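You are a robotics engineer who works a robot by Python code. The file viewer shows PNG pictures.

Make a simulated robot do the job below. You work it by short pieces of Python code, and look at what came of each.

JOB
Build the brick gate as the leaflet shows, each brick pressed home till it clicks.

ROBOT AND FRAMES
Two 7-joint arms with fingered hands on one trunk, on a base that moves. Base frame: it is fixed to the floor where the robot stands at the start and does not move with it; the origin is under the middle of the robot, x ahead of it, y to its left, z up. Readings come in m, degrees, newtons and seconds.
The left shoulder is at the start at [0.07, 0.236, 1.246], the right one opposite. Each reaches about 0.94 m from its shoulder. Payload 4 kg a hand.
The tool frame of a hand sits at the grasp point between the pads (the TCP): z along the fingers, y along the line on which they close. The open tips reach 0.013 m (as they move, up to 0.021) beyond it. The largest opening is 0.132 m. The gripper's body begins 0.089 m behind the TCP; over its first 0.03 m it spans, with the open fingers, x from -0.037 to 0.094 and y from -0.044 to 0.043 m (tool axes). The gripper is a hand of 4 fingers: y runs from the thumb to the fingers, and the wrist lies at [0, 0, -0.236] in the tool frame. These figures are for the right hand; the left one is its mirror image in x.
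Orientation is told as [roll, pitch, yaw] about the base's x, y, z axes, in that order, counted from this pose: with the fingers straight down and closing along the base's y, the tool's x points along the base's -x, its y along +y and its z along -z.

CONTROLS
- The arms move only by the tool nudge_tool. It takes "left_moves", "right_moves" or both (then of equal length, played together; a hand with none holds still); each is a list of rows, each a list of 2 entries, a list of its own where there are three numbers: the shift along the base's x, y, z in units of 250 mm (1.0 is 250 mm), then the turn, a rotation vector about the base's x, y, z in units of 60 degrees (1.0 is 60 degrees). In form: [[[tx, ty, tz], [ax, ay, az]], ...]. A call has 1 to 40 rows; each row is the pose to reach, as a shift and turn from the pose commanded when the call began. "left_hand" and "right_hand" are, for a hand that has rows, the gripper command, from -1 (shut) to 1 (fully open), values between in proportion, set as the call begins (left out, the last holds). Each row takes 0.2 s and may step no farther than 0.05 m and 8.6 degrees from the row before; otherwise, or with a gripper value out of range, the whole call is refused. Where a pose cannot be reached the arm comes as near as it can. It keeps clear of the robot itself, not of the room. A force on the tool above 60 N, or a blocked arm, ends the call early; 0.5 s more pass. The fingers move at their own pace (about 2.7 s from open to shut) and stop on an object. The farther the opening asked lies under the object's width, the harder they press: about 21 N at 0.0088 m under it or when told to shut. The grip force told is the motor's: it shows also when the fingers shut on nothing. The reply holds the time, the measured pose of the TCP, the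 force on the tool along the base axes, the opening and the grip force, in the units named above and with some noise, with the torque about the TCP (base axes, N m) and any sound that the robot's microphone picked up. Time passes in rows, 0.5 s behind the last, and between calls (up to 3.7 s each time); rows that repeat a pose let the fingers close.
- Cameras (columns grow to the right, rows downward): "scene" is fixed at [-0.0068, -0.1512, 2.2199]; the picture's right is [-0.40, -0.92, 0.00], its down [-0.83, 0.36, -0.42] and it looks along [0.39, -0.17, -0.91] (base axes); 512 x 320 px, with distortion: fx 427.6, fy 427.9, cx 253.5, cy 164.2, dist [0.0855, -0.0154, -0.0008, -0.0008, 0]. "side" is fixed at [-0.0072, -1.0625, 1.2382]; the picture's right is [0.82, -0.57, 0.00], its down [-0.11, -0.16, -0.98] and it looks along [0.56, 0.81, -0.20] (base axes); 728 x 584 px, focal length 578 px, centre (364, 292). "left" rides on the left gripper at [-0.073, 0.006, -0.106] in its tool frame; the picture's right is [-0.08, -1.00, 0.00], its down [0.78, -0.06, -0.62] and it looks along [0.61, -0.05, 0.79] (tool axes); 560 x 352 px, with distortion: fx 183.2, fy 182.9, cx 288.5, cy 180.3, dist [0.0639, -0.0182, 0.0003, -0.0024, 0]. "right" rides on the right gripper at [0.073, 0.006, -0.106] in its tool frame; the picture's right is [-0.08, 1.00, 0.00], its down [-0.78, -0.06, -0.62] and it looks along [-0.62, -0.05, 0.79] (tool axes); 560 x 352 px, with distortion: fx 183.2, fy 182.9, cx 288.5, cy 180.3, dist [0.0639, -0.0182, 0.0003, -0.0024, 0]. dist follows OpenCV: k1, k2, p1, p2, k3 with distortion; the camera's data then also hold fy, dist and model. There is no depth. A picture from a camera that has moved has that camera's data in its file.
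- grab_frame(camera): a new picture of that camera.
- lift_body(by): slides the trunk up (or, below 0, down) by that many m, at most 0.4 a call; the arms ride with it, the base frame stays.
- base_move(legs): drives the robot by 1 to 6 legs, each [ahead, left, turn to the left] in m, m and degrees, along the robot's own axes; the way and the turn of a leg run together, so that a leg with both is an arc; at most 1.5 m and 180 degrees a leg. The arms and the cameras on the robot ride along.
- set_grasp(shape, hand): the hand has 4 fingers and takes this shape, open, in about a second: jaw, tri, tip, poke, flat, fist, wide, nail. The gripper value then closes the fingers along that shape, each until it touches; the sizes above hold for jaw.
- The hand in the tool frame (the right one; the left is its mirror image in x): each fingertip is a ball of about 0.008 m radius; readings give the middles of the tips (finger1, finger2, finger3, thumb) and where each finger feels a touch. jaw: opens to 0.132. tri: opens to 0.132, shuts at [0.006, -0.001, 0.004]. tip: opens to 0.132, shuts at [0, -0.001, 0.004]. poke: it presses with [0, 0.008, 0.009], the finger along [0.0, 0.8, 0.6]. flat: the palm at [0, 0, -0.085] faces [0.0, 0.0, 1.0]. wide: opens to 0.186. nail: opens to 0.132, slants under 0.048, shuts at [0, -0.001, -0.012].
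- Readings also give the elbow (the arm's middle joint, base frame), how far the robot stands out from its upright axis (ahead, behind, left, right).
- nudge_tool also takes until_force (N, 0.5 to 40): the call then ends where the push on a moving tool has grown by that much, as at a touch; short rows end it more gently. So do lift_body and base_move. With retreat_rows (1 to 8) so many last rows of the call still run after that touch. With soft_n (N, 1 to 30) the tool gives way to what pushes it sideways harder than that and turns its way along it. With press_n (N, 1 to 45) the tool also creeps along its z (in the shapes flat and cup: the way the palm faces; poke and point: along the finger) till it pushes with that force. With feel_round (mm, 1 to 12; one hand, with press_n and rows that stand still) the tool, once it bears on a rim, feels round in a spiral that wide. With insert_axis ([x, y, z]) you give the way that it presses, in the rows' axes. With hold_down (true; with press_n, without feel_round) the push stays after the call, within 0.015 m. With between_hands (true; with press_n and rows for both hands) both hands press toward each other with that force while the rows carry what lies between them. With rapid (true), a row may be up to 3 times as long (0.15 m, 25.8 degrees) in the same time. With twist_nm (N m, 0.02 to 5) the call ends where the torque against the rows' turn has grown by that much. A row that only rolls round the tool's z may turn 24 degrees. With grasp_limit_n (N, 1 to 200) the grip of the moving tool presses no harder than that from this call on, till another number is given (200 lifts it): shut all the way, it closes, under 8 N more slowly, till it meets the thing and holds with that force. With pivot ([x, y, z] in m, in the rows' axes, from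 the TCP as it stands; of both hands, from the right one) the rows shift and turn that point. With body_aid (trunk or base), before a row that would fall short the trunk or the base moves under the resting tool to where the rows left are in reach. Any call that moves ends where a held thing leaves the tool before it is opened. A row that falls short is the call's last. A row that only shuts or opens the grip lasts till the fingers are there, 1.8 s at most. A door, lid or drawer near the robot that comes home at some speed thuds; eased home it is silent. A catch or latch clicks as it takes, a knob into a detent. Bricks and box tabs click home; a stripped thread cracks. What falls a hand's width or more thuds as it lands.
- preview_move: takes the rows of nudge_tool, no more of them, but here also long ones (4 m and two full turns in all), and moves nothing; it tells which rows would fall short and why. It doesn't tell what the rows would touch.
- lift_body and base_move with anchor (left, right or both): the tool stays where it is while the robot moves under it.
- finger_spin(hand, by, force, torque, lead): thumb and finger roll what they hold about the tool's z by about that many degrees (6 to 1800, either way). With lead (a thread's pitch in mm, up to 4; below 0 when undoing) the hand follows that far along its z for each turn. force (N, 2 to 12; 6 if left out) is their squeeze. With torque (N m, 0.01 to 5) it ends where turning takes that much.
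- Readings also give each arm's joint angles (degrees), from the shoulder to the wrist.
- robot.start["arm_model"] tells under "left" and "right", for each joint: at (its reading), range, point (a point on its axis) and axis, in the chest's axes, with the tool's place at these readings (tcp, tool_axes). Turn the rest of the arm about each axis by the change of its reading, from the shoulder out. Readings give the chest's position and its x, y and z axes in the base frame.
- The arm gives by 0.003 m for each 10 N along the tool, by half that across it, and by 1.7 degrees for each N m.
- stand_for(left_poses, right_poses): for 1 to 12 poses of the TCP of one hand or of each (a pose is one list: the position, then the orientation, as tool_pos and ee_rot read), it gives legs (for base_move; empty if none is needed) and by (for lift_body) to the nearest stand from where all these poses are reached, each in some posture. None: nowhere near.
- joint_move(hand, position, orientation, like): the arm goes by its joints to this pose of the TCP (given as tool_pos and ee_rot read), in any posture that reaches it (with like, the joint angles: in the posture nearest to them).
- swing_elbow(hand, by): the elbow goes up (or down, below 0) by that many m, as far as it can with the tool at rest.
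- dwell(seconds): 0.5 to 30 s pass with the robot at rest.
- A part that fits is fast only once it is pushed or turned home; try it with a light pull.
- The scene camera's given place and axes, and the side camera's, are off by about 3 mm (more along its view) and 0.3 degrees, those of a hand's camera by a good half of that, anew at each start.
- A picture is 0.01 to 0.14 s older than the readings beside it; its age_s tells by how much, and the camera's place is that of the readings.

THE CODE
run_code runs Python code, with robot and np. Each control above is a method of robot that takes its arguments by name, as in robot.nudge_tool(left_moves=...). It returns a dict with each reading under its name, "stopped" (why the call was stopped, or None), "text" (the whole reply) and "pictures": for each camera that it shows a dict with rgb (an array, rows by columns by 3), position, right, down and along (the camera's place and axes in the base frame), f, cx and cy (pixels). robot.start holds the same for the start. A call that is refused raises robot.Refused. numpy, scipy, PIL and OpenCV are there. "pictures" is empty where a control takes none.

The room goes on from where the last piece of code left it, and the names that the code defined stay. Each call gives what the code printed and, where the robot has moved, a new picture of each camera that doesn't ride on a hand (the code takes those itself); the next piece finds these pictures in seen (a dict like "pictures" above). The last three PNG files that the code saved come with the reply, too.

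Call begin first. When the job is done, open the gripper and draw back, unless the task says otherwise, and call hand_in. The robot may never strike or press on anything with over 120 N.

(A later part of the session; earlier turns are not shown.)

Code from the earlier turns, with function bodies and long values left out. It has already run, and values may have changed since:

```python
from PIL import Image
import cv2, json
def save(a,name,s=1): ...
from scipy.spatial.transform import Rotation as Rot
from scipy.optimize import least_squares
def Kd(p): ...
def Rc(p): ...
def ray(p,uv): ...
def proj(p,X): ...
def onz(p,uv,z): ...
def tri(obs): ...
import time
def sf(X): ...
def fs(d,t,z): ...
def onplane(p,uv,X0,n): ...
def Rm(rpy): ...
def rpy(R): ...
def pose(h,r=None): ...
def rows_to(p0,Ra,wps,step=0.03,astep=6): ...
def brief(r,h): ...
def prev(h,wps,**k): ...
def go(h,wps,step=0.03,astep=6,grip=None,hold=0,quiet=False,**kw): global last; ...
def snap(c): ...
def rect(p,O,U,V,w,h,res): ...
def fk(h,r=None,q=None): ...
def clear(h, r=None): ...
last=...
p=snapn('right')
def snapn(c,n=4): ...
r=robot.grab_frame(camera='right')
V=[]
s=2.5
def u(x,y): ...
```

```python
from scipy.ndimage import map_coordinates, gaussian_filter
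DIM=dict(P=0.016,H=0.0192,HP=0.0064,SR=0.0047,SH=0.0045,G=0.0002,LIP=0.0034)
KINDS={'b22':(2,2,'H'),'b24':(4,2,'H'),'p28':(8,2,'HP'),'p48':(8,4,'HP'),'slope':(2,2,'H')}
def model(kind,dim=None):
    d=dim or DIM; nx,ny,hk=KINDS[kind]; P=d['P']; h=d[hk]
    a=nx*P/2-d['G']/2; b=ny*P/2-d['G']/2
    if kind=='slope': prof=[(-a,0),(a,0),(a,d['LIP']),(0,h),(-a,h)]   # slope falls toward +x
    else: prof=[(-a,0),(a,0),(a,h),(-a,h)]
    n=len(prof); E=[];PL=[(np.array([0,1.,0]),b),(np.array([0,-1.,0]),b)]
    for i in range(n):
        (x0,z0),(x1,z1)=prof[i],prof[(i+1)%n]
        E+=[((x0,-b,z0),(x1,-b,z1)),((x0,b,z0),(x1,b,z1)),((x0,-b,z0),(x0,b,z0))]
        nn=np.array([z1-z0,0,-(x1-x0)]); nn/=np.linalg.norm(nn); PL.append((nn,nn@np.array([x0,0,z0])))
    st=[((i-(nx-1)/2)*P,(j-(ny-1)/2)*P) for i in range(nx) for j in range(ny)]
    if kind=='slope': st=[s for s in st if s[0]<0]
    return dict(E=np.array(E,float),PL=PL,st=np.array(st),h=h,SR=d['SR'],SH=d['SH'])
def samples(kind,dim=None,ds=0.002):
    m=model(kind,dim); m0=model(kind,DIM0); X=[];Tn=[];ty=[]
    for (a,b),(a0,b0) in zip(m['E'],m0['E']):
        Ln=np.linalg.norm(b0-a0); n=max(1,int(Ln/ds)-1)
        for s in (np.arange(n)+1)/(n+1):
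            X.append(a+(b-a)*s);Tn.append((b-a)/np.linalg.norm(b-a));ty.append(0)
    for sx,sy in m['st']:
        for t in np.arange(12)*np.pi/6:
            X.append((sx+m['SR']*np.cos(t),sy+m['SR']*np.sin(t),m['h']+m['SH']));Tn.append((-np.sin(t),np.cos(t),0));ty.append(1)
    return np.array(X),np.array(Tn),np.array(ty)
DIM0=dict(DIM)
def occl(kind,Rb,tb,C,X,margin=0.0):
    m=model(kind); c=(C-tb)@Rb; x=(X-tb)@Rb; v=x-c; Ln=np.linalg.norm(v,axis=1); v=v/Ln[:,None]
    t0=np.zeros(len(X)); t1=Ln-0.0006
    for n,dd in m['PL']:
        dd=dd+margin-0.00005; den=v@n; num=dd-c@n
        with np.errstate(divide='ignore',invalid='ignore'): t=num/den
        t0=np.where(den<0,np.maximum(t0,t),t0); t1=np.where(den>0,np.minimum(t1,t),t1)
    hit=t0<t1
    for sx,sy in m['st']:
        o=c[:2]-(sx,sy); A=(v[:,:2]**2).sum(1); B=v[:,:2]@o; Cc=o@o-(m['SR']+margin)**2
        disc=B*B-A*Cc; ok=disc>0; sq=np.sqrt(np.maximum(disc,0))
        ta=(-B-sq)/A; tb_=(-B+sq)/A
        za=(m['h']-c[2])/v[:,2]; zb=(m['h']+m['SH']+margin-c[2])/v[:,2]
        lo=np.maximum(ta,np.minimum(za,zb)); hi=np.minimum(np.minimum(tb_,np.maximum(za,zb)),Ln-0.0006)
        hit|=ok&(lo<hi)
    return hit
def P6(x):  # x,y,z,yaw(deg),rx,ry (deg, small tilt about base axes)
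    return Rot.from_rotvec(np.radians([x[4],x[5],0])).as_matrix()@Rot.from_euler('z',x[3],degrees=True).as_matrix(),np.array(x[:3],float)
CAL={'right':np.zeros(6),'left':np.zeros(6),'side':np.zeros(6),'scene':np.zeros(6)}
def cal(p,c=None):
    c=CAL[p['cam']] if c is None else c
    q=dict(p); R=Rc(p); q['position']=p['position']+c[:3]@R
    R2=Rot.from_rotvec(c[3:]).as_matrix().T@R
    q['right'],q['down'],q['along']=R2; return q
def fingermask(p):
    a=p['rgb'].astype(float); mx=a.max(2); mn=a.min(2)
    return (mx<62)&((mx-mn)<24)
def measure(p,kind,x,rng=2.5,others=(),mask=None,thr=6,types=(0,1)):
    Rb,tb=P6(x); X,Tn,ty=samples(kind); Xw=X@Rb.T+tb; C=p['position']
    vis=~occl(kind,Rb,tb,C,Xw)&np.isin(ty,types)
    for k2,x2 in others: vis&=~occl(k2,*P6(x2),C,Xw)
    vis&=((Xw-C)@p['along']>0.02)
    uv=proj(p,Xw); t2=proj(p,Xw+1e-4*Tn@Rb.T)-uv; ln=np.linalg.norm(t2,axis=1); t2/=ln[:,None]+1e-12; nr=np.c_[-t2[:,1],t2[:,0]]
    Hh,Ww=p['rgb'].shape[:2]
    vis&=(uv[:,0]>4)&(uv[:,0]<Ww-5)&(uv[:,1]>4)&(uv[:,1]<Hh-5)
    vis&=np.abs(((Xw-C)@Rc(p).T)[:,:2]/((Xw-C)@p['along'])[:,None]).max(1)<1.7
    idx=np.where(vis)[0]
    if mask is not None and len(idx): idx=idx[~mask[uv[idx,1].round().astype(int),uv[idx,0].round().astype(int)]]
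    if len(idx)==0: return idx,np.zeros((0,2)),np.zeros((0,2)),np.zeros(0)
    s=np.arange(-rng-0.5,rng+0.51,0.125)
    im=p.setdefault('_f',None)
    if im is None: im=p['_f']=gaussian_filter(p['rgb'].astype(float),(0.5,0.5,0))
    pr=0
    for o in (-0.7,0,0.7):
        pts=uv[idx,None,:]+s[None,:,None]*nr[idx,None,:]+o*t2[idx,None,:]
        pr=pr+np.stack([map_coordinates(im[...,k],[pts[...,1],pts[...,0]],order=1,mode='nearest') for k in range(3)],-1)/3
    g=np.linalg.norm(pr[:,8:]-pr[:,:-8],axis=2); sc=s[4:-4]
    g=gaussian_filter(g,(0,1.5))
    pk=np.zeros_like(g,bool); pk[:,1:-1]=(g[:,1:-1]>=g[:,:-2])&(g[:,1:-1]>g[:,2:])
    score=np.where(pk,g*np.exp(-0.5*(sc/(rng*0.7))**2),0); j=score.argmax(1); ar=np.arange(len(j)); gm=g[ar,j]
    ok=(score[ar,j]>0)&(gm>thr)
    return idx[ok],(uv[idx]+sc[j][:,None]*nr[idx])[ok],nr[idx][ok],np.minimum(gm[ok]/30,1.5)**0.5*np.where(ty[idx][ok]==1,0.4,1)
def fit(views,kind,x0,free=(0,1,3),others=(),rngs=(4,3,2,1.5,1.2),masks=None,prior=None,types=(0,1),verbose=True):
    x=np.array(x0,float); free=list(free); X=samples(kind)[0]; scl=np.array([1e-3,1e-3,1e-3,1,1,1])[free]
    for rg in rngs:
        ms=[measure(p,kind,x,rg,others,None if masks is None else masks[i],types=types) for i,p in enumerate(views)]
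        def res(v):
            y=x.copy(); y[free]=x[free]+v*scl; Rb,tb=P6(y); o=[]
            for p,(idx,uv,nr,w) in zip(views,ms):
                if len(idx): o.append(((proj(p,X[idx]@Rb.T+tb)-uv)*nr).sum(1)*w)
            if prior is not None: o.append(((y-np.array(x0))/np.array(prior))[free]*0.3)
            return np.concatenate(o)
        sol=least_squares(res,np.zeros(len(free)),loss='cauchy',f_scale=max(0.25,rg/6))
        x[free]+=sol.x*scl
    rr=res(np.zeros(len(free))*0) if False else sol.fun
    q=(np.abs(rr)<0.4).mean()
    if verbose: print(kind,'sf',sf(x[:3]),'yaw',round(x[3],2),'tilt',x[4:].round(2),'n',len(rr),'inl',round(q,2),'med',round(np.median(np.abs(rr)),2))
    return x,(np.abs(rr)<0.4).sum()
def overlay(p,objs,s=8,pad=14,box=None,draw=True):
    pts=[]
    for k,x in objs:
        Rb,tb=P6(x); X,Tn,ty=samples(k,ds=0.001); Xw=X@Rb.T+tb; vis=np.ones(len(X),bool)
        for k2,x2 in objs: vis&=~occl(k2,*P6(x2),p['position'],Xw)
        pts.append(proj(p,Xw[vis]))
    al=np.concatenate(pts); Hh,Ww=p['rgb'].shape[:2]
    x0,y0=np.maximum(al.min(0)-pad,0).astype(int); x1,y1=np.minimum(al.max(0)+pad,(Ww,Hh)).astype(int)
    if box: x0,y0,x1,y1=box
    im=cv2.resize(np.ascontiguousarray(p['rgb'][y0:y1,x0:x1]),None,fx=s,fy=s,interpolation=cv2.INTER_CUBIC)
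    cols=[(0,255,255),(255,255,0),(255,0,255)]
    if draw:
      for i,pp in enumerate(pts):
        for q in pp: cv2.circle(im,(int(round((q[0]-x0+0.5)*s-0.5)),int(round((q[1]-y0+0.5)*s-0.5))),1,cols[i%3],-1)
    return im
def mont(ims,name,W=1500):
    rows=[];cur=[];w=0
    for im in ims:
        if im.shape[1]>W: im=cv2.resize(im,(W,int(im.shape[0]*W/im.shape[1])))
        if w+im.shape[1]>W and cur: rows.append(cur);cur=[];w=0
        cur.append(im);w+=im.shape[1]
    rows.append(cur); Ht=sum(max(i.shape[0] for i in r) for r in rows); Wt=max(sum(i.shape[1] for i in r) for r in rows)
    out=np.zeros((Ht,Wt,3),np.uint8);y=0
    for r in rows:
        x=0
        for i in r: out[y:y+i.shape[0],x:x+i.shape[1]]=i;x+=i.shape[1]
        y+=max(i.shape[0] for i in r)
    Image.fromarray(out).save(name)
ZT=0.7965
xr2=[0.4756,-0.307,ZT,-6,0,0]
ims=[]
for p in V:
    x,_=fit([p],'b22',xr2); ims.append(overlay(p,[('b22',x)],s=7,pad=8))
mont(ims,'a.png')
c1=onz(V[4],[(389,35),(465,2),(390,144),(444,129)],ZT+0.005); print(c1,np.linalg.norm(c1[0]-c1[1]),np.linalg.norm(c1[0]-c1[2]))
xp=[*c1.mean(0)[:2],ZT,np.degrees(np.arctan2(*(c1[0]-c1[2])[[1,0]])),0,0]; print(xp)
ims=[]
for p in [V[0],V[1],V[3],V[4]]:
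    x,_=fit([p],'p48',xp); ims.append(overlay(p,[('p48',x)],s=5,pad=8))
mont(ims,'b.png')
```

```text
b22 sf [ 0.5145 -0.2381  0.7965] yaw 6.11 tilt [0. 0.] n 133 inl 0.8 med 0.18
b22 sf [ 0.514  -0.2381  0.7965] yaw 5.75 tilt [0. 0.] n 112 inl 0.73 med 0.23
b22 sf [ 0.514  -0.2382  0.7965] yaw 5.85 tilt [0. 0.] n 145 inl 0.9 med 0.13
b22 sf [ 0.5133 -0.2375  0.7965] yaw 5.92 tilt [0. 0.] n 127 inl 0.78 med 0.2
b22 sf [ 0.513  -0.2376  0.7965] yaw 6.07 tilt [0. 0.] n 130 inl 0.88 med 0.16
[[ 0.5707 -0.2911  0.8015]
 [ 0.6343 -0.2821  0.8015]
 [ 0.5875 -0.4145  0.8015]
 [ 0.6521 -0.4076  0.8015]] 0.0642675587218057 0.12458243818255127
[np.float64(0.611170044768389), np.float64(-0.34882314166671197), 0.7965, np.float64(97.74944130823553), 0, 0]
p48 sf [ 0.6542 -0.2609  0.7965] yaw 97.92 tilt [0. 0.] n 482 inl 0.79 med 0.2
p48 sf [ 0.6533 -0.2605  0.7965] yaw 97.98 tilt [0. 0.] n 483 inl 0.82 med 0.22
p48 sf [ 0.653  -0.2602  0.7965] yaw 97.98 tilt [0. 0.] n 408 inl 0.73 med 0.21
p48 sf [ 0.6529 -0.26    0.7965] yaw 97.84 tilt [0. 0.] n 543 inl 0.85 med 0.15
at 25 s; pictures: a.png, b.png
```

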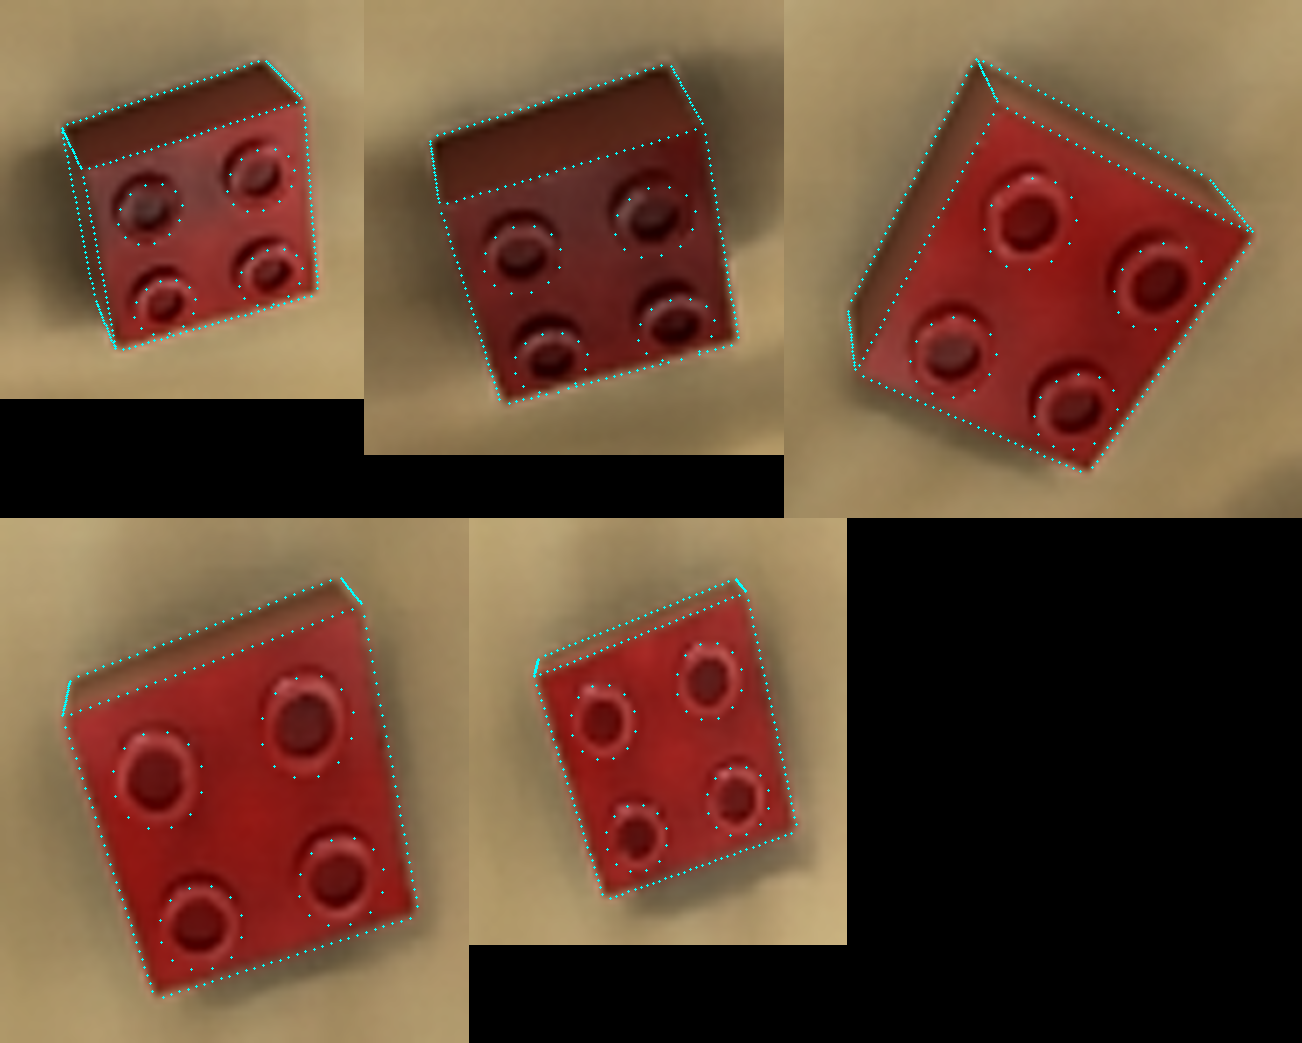

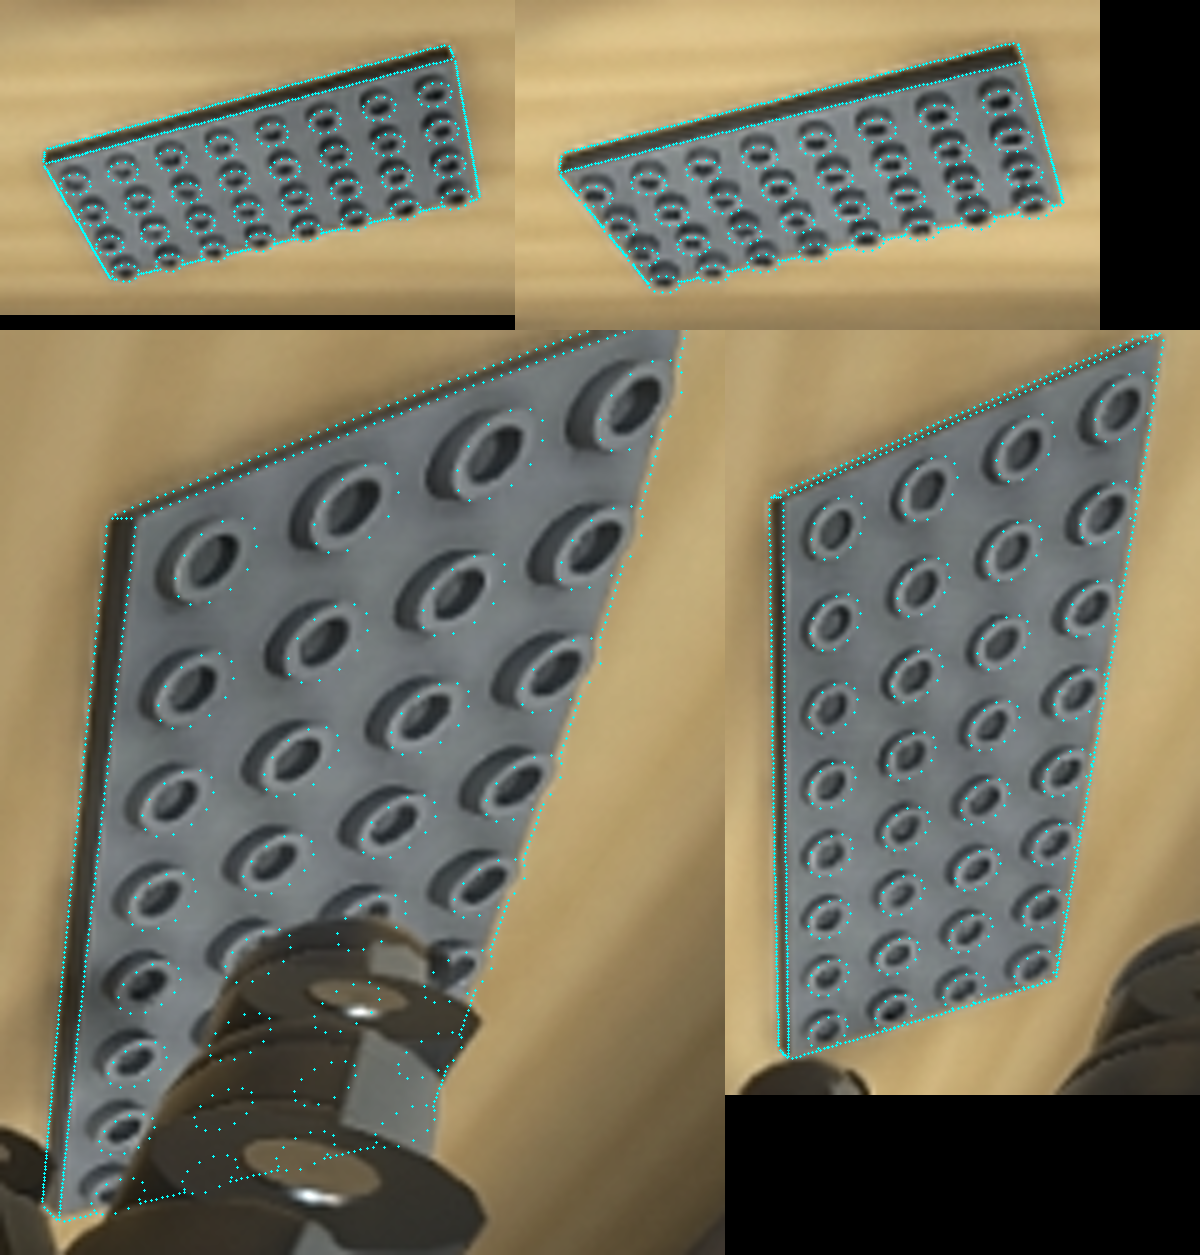

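```python
DIM.update(SH=0.0035,SI=0.003,HP=0.0064); DIM0=dict(DIM)
def samples(kind,dim=None,ds=0.002):
    d=dim or DIM; m=model(kind,dim); m0=model(kind,DIM0); X=[];Tn=[];ty=[]
    for (a,b),(a0,b0) in zip(m['E'],m0['E']):
        Ln=np.linalg.norm(b0-a0); n=max(1,int(Ln/ds)-1); s=((np.arange(n)+1)/(n+1))[:,None]
        X.append(a+(b-a)*s);Tn.append(np.tile((b-a)/np.linalg.norm(b-a),(n,1)));ty+=[0]*n
    t=np.arange(10)*np.pi/5; cs=np.c_[np.cos(t),np.sin(t),0*t]; tn=np.c_[-np.sin(t),np.cos(t),0*t]
    for sx,sy in m['st']:
        for k,(rr,zz) in enumerate([(d['SR'],d['SH']),(d['SI'],d['SH']),(d['SR'],0)]):
            X.append(np.array([sx,sy,m['h']+zz])+rr*cs);Tn.append(tn);ty+=[k+1]*10
    return np.concatenate(X),np.concatenate(Tn),np.array(ty)
import inspect
def measure(p,kind,x,rng=2.5,others=(),mask=None,thr=6,types=(0,2)):
    Rb,tb=P6(x); X,Tn,ty=samples(kind); Xw=X@Rb.T+tb; C=p['position']
    vis=~occl(kind,Rb,tb,C,Xw)&np.isin(ty,types)
    for k2,x2 in others: vis&=~occl(k2,*P6(x2),C,Xw)
    vis&=((Xw-C)@p['along']>0.02)
    uv=proj(p,Xw); t2=proj(p,Xw+1e-4*Tn@Rb.T)-uv; ln=np.linalg.norm(t2,axis=1); t2/=ln[:,None]+1e-12; nr=np.c_[-t2[:,1],t2[:,0]]
    Hh,Ww=p['rgb'].shape[:2]
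    vis&=(uv[:,0]>4)&(uv[:,0]<Ww-5)&(uv[:,1]>4)&(uv[:,1]<Hh-5)
    vis&=np.abs(((Xw-C)@Rc(p).T)[:,:2]/((Xw-C)@p['along'])[:,None]).max(1)<1.7
    idx=np.where(vis)[0]
    if mask is not None and len(idx): idx=idx[~mask[uv[idx,1].round().astype(int),uv[idx,0].round().astype(int)]]
    if len(idx)==0: return idx,np.zeros((0,2)),np.zeros((0,2)),np.zeros(0)
    s=np.arange(-rng-0.5,rng+0.51,0.125)
    im=p.get('_f')
    if im is None: im=p['_f']=gaussian_filter(p['rgb'].astype(float),(0.5,0.5,0))
    pr=0
    for o in (-0.6,0,0.6):
        pts=uv[idx,None,:]+s[None,:,None]*nr[idx,None,:]+o*t2[idx,None,:]
        pr=pr+np.stack([map_coordinates(im[...,k],[pts[...,1],pts[...,0]],order=1,mode='nearest') for k in range(3)],-1)/3
    df=pr[:,8:]-pr[:,:-8]; g=np.linalg.norm(df,axis=2); sc=s[4:-4]
    # stud holes are darker than the rim: keep that polarity only
    out=np.sign(((proj(p,Xw[idx]+1e-4*np.cross(Tn[idx],[0,0,1])@Rb.T)-uv[idx])*nr[idx]).sum(1))
    pol=df.sum(2)*out[:,None]; g=np.where((ty[idx]==2)[:,None]&(pol<0),0,g)
    g=gaussian_filter(g,(0,1.5))
    pk=np.zeros_like(g,bool); pk[:,1:-1]=(g[:,1:-1]>=g[:,:-2])&(g[:,1:-1]>g[:,2:])
    score=np.where(pk,g*np.exp(-0.5*(sc/(rng*0.7))**2),0); j=score.argmax(1); ar=np.arange(len(j)); gm=g[ar,j]
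    ok=(score[ar,j]>0)&(gm>thr)
    return idx[ok],(uv[idx]+sc[j][:,None]*nr[idx])[ok],nr[idx][ok],np.minimum(gm[ok]/30,1.5)**0.5*np.where(ty[idx][ok]>0,0.7,1)
fit.__defaults__=tuple((0,2) if (isinstance(v,tuple) and v==(0,1)) else v for v in fit.__defaults__)
def joint(views,objs,uses,dkeys=('HP','H','SH','SI','G'),its=3,cam='right',types=(0,2),sp=0.0003,sr=0.0008):
    global ZT
    xs=[np.array(x,float) for k,x in objs]; c=CAL[cam].copy(); dv=np.zeros((len(views),6)); 
    for it in range(its):
        ms={(i,j):measure(cal(views[i],c+dv[i]),objs[j][0],np.r_[xs[j][:2],ZT,xs[j][3:]],[2.5,1.5,1.2,1.2][min(it,3)],types=types) for i,j in uses}
        def unpack(v):
            cc=c+v[:6]*1e-3; z=ZT+v[6]*1e-3; d=dict(DIM)
            for n,k in enumerate(dkeys): d[k]+=v[7+n]*1e-3
            o=7+len(dkeys); ys=[]
            for j,x in enumerate(xs):
                y=x.copy(); y[:2]+=v[o+3*j:o+3*j+2]*1e-3; y[3]+=v[o+3*j+2]; y[2]=z; ys.append(y)
            return cc,z,d,ys,dv+v[o+3*len(xs):].reshape(-1,6)*1e-3
        def res(v):
            cc,z,d,ys,dd=unpack(v); o=[]; Xs={k:samples(k,d)[0] for k in set(k for k,_ in objs)}
            ps=[cal(p,cc+dd[i]) for i,p in enumerate(views)]
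            for (i,j),(idx,uv,nr,w) in ms.items():
                if len(idx):
                    Rb,tb=P6(ys[j]); e=((proj(ps[i],Xs[objs[j][0]][idx]@Rb.T+tb)-uv)*nr).sum(1)*w
                    o.append(np.sign(e)*0.3*np.sqrt(np.log1p((e/0.3)**2)))
            o.append((dd/np.array([sp]*3+[sr]*3)).ravel()*0.8); o.append(cc/np.array([0.002]*3+[0.003]*3)*0.8)
            return np.concatenate(o)
        sol=least_squares(res,np.zeros(7+len(dkeys)+3*len(xs)+6*len(views)),max_nfev=15)
        c,ZT,d,xs,dv=unpack(sol.x); DIM.update(d)
        print('cal',c*1e3,'ZT',round(ZT,4),{k:round(DIM[k]*1e3,2) for k in dkeys},'med',np.median(np.abs(sol.fun)).round(3))
    print(dv*1e3); CAL[cam]=c
    return xs
xr2,_=fit(V,'b22',[0.4756,-0.307,ZT,6,0,0]); xp,_=fit([V[0],V[1],V[4]],'p48',[0.6107,-0.3487,ZT,97.9,0,0])
def init(p,kind,uv,zc=0.015,yaws=None,views=None,**k):
    X=onz(p,[uv],ZT+zc)[0]; best=None
    if yaws is None: yaws={'b22':range(0,90,15),'slope':range(0,360,20)}.get(kind,range(0,180,12))
    for y in yaws:
        try: x,n=fit(views or [p],kind,[X[0],X[1],ZT,y,0,0],rngs=(6,4,2.5,1.5),verbose=False,**k)
        except Exception as e: continue
        if best is None or n>best[1]: best=(x,n)
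    return fit(views or [p],kind,best[0],rngs=(1.5,1.2),**k)[0]
xr3=init(V[1],'b22',u(305,322)); xr4=init(V[3],'b22',u(838,598)); xg4=init(V[0],'slope',u(275,305)); xg3=init(V[0],'slope',u(342,420));xb=init(V[0],'b24',u(578,570))
objs=[('b22',xr2),('p48',xp),('b22',xr3),('b22',xr4),('slope',xg4),('slope',xg3),('b24',xb)]
mont([overlay(V[0],[objs[4]],s=8),overlay(V[0],[objs[5]],s=8),overlay(V[0],[objs[6]],s=8),overlay(V[1],[objs[2]],s=6),overlay(V[3],[objs[3]],s=8),overlay(V[1],[objs[4]],s=6)],'a.png')
```

```text
b22 sf [ 0.514  -0.2381  0.7965] yaw 6.05 tilt [0. 0.] n 581 inl 0.52 med 0.39
p48 sf [ 0.6535 -0.2605  0.7965] yaw 97.99 tilt [0. 0.] n 1510 inl 0.65 med 0.29
b22 sf [ 0.4801 -0.4023  0.7965] yaw 65.44 tilt [0. 0.] n 138 inl 0.61 med 0.31
b22 sf [ 0.5529 -0.4341  0.7965] yaw 56.9 tilt [0. 0.] n 136 inl 0.71 med 0.26
slope sf [ 0.4912 -0.487   0.7965] yaw 31.18 tilt [0. 0.] n 80 inl 0.61 med 0.2
slope sf [ 0.5432 -0.4926  0.7965] yaw 151.1 tilt [0. 0.] n 69 inl 0.7 med 0.25
b24 sf [ 0.68   -0.4141  0.7965] yaw 125.73 tilt [0. 0.] n 213 inl 0.83 med 0.22
at 25 s; pictures: a.png
```

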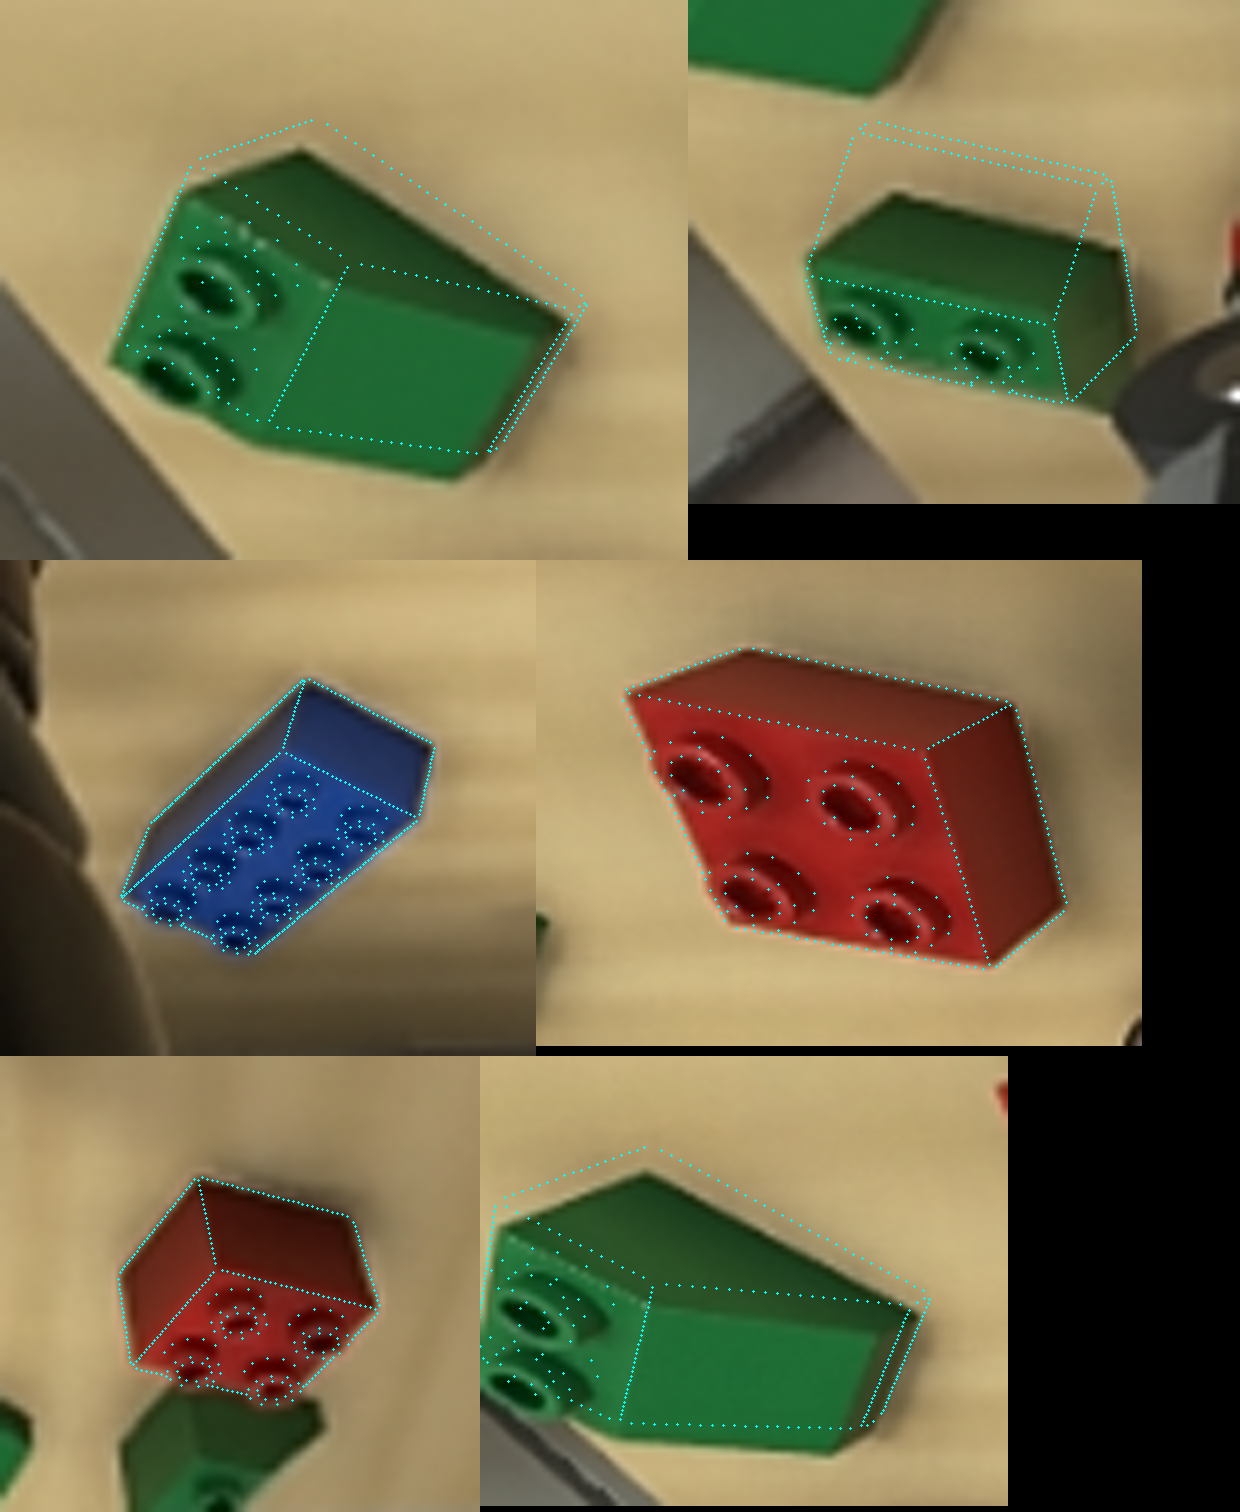

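```python
DIM.update(LIP=0.007); DIM0=dict(DIM)
xg4,_=fit([V[0],V[1]],'slope',np.r_[fs(0.4935,-0.488,ZT),31,0,0]); 
xg3,_=fit([V[0],V[1]],'slope',np.r_[fs(0.553,-0.497,ZT),-29,0,0],rngs=(6,4,3,2,1.5))
objs=[('b22',xr2),('p48',xp),('b22',xr3),('b22',xr4),('slope',xg4),('slope',xg3),('b24',xb)]
uses=[(i,0) for i in range(5)]+[(0,1),(1,1),(4,1),(1,2),(3,2),(4,2),(2,3),(3,3),(4,3),(0,4),(1,4),(3,4),(4,4),(0,5),(1,5),(0,6),(2,6)]
t0=time.time()
xs=joint(V,objs,uses,dkeys=('HP','H','SH','SI','G','LIP','P'),its=3)
print(time.time()-t0)
objs=[(k,x) for (k,_),x in zip(objs,xs)]
for k,x in objs: print(k,sf(x[:3]),x[3])
W=[cal(p) for p in V]
mont([overlay(W[0],[objs[4]],s=8),overlay(W[0],[objs[5]],s=8),overlay(W[3],[objs[0]],s=8),overlay(W[1],[objs[2]],s=6),overlay(W[4],[objs[1]],s=6),overlay(W[1],[objs[4]],s=6)],'a.png')
```

```text
slope sf [ 0.4943 -0.491   0.7965] yaw 31.46 tilt [0. 0.] n 227 inl 0.66 med 0.29
slope sf [ 0.5555 -0.4975  0.7965] yaw -31.42 tilt [0. 0.] n 214 inl 0.57 med 0.33
cal [ 0.5124 -0.4212 -0.2932 -2.5329  1.4178  1.0492] ZT 0.7977 {'HP': np.float64(5.83), 'H': np.float64(18.54), 'SH': np.float64(4.61), 'SI': np.float64(2.69), 'G': np.float64(0.68), 'LIP': np.float64(6.47), 'P': np.float64(15.99)} med 0.147
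cal [ 0.5162 -0.4588 -0.3208 -2.6271  1.3953  1.02  ] ZT 0.7977 {'HP': np.float64(5.81), 'H': np.float64(18.52), 'SH': np.float64(4.61), 'SI': np.float64(2.69), 'G': np.float64(0.69), 'LIP': np.float64(6.59), 'P': np.float64(16.0)} med 0.138
cal [ 0.5172 -0.4594 -0.3209 -2.6339  1.4152  1.0129] ZT 0.7977 {'HP': np.float64(5.82), 'H': np.float64(18.53), 'SH': np.float64(4.6), 'SI': np.float64(2.68), 'G': np.float64(0.69), 'LIP': np.float64(6.58), 'P': np.float64(15.99)} med 0.14
[[ 0.0055 -0.1625  0.2302  0.3703  0.1415 -0.3781]
 [ 0.0352  0.2377 -0.3167 -0.6546 -0.3777  0.6972]
 [-0.0862 -0.3097  0.3949  0.874  -0.0865  0.3424]
 [ 0.0095  0.2519 -0.1402 -0.4643  0.2596 -0.0865]
 [ 0.0475 -0.0278 -0.1754 -0.3128  0.1637 -0.503 ]]
20.205284118652344
b22 [ 0.5139 -0.2374  0.7977] 5.975352980292298
p48 [ 0.6537 -0.26    0.7977] 97.99551436821847
b22 [ 0.4796 -0.4007  0.7977] 65.40362431049762
b22 [ 0.5536 -0.4342  0.7977] 56.96109967927734
slope [ 0.4937 -0.4887  0.7977] 31.304720426999136
slope [ 0.5546 -0.4956  0.7977] -31.639146916475728
b24 [ 0.6787 -0.4123  0.7977] 125.65579565544321
at 25 s; pictures: none, as the robot has not moved
```

```python
import os
print(os.path.getsize('a.png'),Image.open('a.png').size)
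mont([overlay(W[0],[objs[4]],s=6),overlay(W[0],[objs[5]],s=6),overlay(W[3],[objs[0]],s=6),overlay(W[1],[objs[2]],s=5),overlay(W[4],[objs[1]],s=4),overlay(W[1],[objs[4]],s=5)],'d.png')
print(last['text'])
```

```text
1321634 (1232, 2204)
time_s: 25.2
left_tool_pos: [0.3608, 0.2497, 1.0497]
left_ee_rot: [0.0, 0.0, 0.0]
left_force: [-0.3, 0.0, 0.3]
left_mean force: [0.22, -0.05, 0.21]
left_wrist_torque: [0.01, 0.01, -0.02]
left_gripper_width: 0.1321
left_gripper_force: 0.0
left_shape: jaw
left_fingertips: [[-0.0226, 0.0738, 0.0052], [0.0004, 0.0737, 0.005], [0.023, 0.0731, 0.0053], [0.0009, -0.0759, 0.0032]]
left_joint angles: [162.6, 47.7, -123.2, 128.6, -83.8, 50.1, -110.6]
left_elbow: [0.1596, 0.4749, 1.3331]
right_tool_pos: [0.458, -0.3391, 0.9298]
right_ee_rot: [0.4, -0.2, -97.8]
right_force: [-0.6, 0.1, -1.0]
right_mean force: [-0.38, 0.25, -0.01]
right_wrist_torque: [0.03, -0.01, 0.02]
right_gripper_width: 0.1321
right_gripper_force: 0.1
right_shape: tip
right_fingertips: [[0.0236, 0.103, -0.0114], [-0.0001, 0.074, 0.0052], [-0.0234, 0.1035, -0.0122], [0.0007, -0.0767, 0.0033]]
right_joint angles: [-28.3, 131.0, 34.5, 116.7, -71.4, 30.1, 151.7]
right_elbow: [0.2091, -0.4881, 1.2971]
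right joints allow a turn about the tool's z of: [20.0, -330.0]
trunk travel left (down, up): [-0.575, 0.365]
robot x, y, heading: [0.0, 0.0009, 0.1]
stands out: [0.576, 0.288, 0.554, 0.571]
chest position: [0.0036, -0.0006, 1.0946]
chest axes: [[1.0, 0.0, -0.0026], [0.0, 1.0, 0.0003], [0.0026, -0.0003, 1.0]]
at 25 s; pictures: d.png
```

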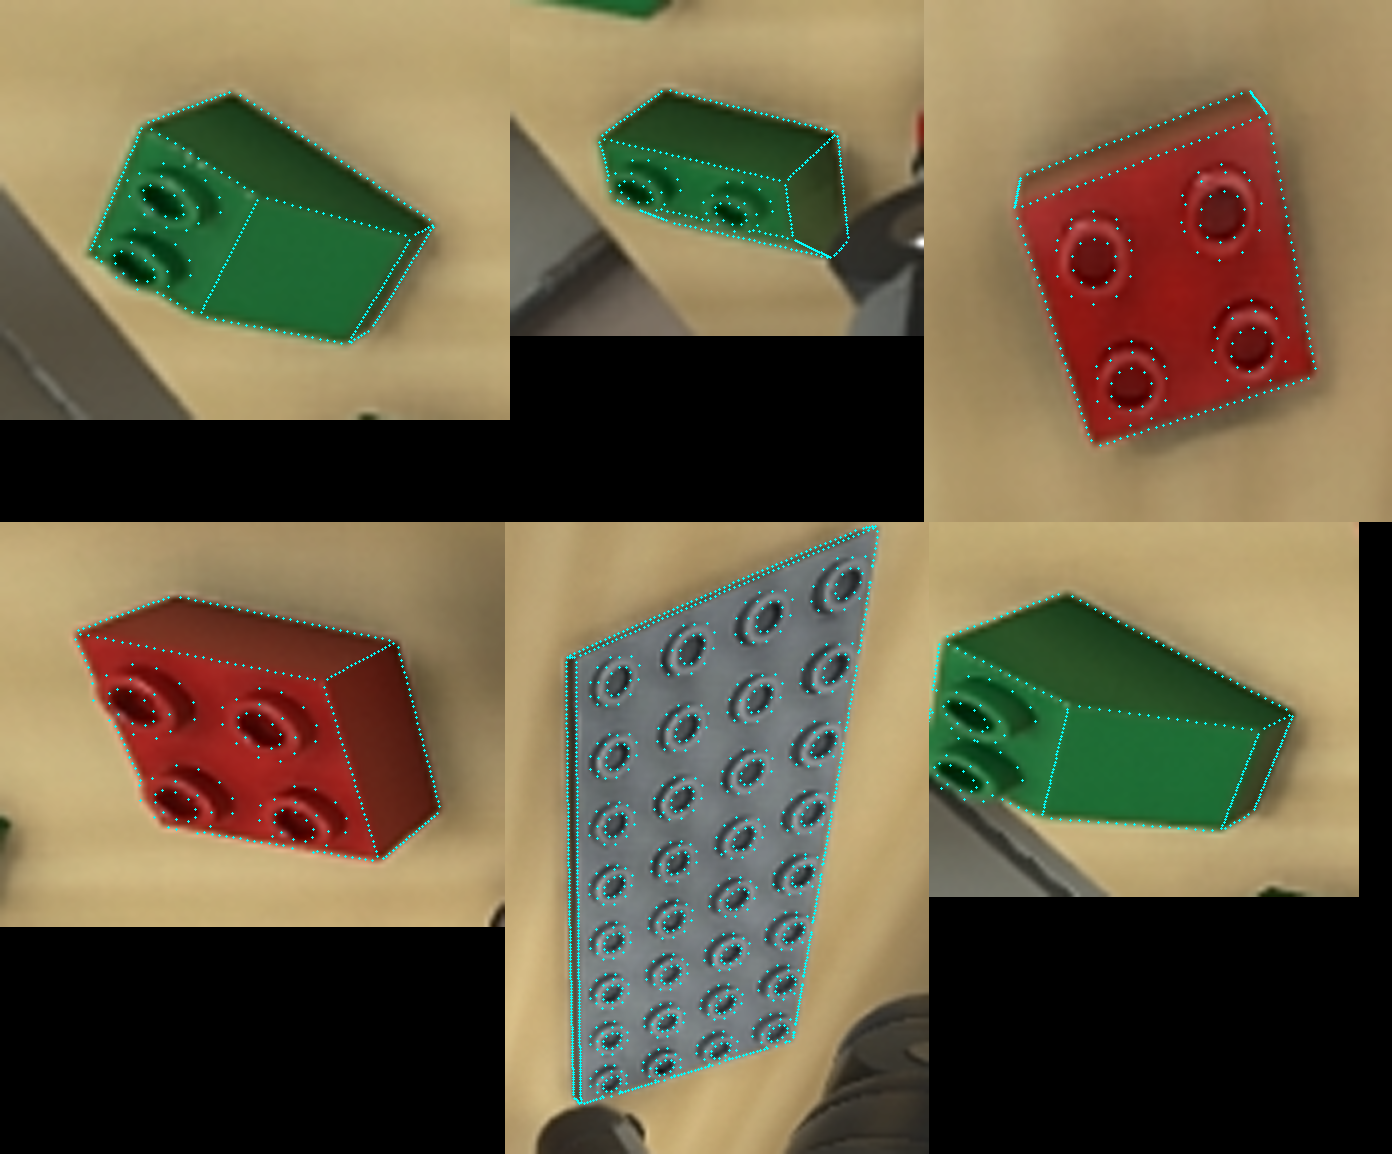

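```python
LOG=[]
def call(fn,**k):
    global last
    last=getattr(robot,fn)(**k); LOG.append((fn,k,{a:b for a,b in last.items() if a!='pictures'})); return last
ZERO=[[0,0,0],[0,0,0]]
def grip(h,g,n=2,**kw):
    r=call('nudge_tool',**{h+'_moves':[ZERO]*n,h+'_hand':g},**kw); return r
for g in [0.5,0.1,-0.2,-0.35,-0.5,-0.65,-0.8,-1]:
    r=grip('right',g,n=4); print(g,r['time_s'],r['right_gripper_width'],r['right_gripper_force'],r['right_fingertips'],r['right_tool_pos'])
    if g==-0.5: p=snapn('right'); save(p['rgb'],'a.png',2); save(r['pictures']['side']['rgb'][200:450,250:500],'b.png',4)
p=snapn('right'); save(p['rgb'],'c.png',2)
```

```text
0.5 27.3 0.0974 0.0 [[0.0231, 0.1015, -0.011], [0.0, 0.0567, 0.0054], [-0.0235, 0.1004, -0.0114], [0.0004, -0.0579, 0.0027]] [0.4579, -0.3391, 0.9298]
0.1 29.7 0.0727 0.0 [[0.0228, 0.0989, -0.0083], [0.0002, 0.0442, 0.0046], [-0.0234, 0.0979, -0.0074], [0.0003, -0.0449, 0.0041]] [0.4579, -0.3391, 0.9298]
-0.2 31.5 0.0516 0.1 [[0.023, 0.1017, -0.0114], [0.0, 0.0342, 0.0051], [-0.023, 0.1025, -0.0121], [-0.0004, -0.0358, 0.0038]] [0.4579, -0.3391, 0.9298]
-0.35 32.9 0.0421 0.0 [[0.0232, 0.0998, -0.0096], [0.0005, 0.0284, 0.0055], [-0.0228, 0.1006, -0.0098], [-0.0002, -0.0306, 0.0041]] [0.4579, -0.3391, 0.9298]
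-0.5 34.3 0.0333 0.1 [[0.0225, 0.1028, -0.0111], [0.0003, 0.024, 0.0046], [-0.0228, 0.1027, -0.0124], [0.0005, -0.0264, 0.0035]] [0.4579, -0.3391, 0.9298]
Traceback (most recent call last):
  File "code14", line 11, in <module>
    if g==-0.5: p=snapn('right'); save(p['rgb'],'a.png',2); save(r['pictures']['side']['rgb'][200:450,250:500],'b.png',4)
                                                                 ~~~~~~~~~~~~~^^^^^^^^
KeyError: 'side'
at 34 s; pictures: scene, side, a.png
```

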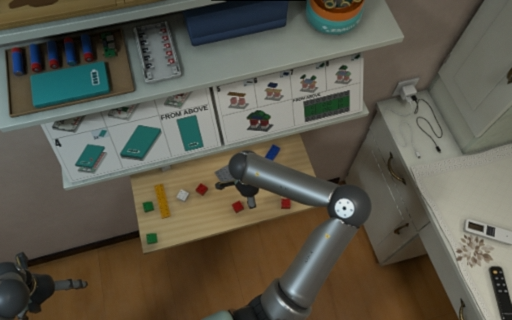

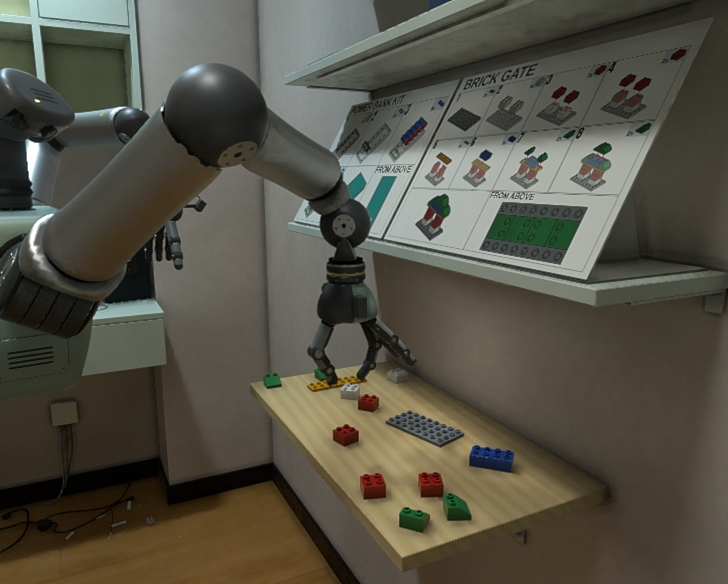

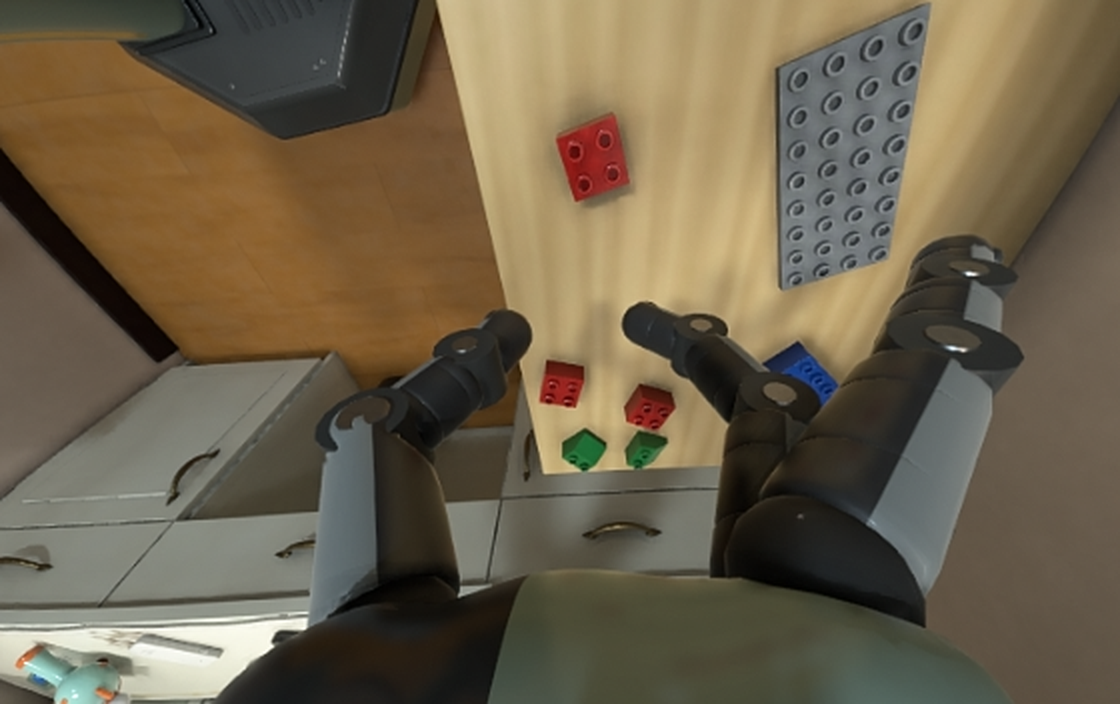

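```python
def path_rows(p0,Ra,wps,v=0.02,av=5):
    # smooth (eased) rows through way points; v = peak m per row, av = peak deg per row
    P=[np.array(p0)]+[np.array(w[0],float) for w in wps]; Rs=[Ra]+[w[1] for w in wps]
    rv=[Rot.from_matrix(Rs[i+1]@Rs[i].T).as_rotvec() for i in range(len(wps))]
    Ls=np.array([max(np.linalg.norm(P[i+1]-P[i])/v,np.degrees(np.linalg.norm(rv[i]))/av,1e-6) for i in range(len(wps))])
    tot=Ls.sum(); cum=np.r_[0,np.cumsum(Ls)]
    n=int(np.ceil(tot))+(2 if tot>0.5 else 0)
    w=np.minimum(np.minimum(np.arange(n)+1,n-np.arange(n))/2.5,1) if n>1 else np.ones(1)
    while w.sum()<tot: n+=1; w=np.minimum(np.minimum(np.arange(n)+1,n-np.arange(n))/2.5,1)
    ss=np.cumsum(w)/w.sum()*tot; out=[]
    for s in ss:
        i=min(np.searchsorted(cum,s,side='left')-1,len(wps)-1); i=max(i,0); f=(s-cum[i])/Ls[i]
        out.append((P[i]+(P[i+1]-P[i])*f,Rot.from_rotvec(rv[i]*f).as_matrix()@Rs[i]))
    return out
def mv(h,wps,v=0.02,av=5,g=None,hold=2,quiet=False,**kw):
    p0,Ra=pose(h); ps=path_rows(p0,Ra,wps,v,av); ps+=[ps[-1]]*hold
    while ps:
        ch,ps=ps[:40],ps[40:]
        rows=[[((p-p0)/0.25).tolist(),(Rot.from_matrix(R@Ra.T).as_rotvec()/np.radians(60)).tolist()] for p,R in ch]
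        a={h+'_moves':rows}
        if g is not None: a[h+'_hand']=g
        r=call('nudge_tool',**a,**kw); p0,Ra=ch[-1]; g=None
        if r['stopped']: break
    if not quiet or r['stopped']: brief(r,h); print('   clear',clear(h),'q',r[h+'_joint angles'],extra(r))
    return r
KNOWN=set(last.keys())
def extra(r):
    return {k:v for k,v in r.items() if k not in KNOWN and 'mean force' not in k and 'joints allow' not in k and k!='pictures'}
def settle(h,p,R,tol=0.0003,atol=0.25,n=3):
    for i in range(n):
        pc,Rcur=pose(h); e=np.array(p)-pc; a=np.degrees(Rot.from_matrix(R@Rcur.T).magnitude())
        if np.linalg.norm(e)<tol and a<atol: break
        mv(h,[(p,R)],v=0.004,av=2,hold=2,quiet=True)
    pc,Rcur=pose(h); print('  settle err mm',((pc-p)*1e3).round(1),'deg',np.degrees(Rot.from_matrix(Rcur@R.T).as_rotvec()).round(2))
def gw(w): return w/0.066-1
def look(c='right',n=4):
    p=cal(snapn(c,n)); p['tcp']=pose(c) if c in('left','right') else None; return p
OBJ=dict(r2=objs[0],plate=objs[1],r3=objs[2],r4=objs[3],g4=objs[4],g3=objs[5],blue=objs[6])
x=OBJ['r2'][1]
mv('right',[(fs(0.50,-0.26,0.92),Rm([0,0,-10])),((x[0],x[1],0.88),Rm([0,0,x[3]+90]))],av=7,g=gw(0.056))
p=look(); x2,_=fit([p],'b22',x,masks=[fingermask(p)]); print((x2-x)[:4]*[1e3,1e3,1e3,1]); save(p['rgb'],'a.png',2)
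```

```text
t=40.8 right pos=[ 0.4769 -0.3044  0.8808] sf=[ 0.5146 -0.2351  0.8808] rot=[0.1, 0.2, 95.9] F=[0.8, -0.6, -0.1] w=0.0557 gf=0.1 stop=None
   clear (np.float64(0.069), 5) q [-36.6, 136.6, 34.3, 116.3, -62.1, 26.1, -35.0] {}
b22 sf [ 0.5136 -0.2357  0.7977] yaw 5.74 tilt [0. 0.] n 125 inl 0.9 med 0.15
[-0.0279  1.6639  0.     -0.2395]
at 41 s; pictures: scene, side, a.png
```

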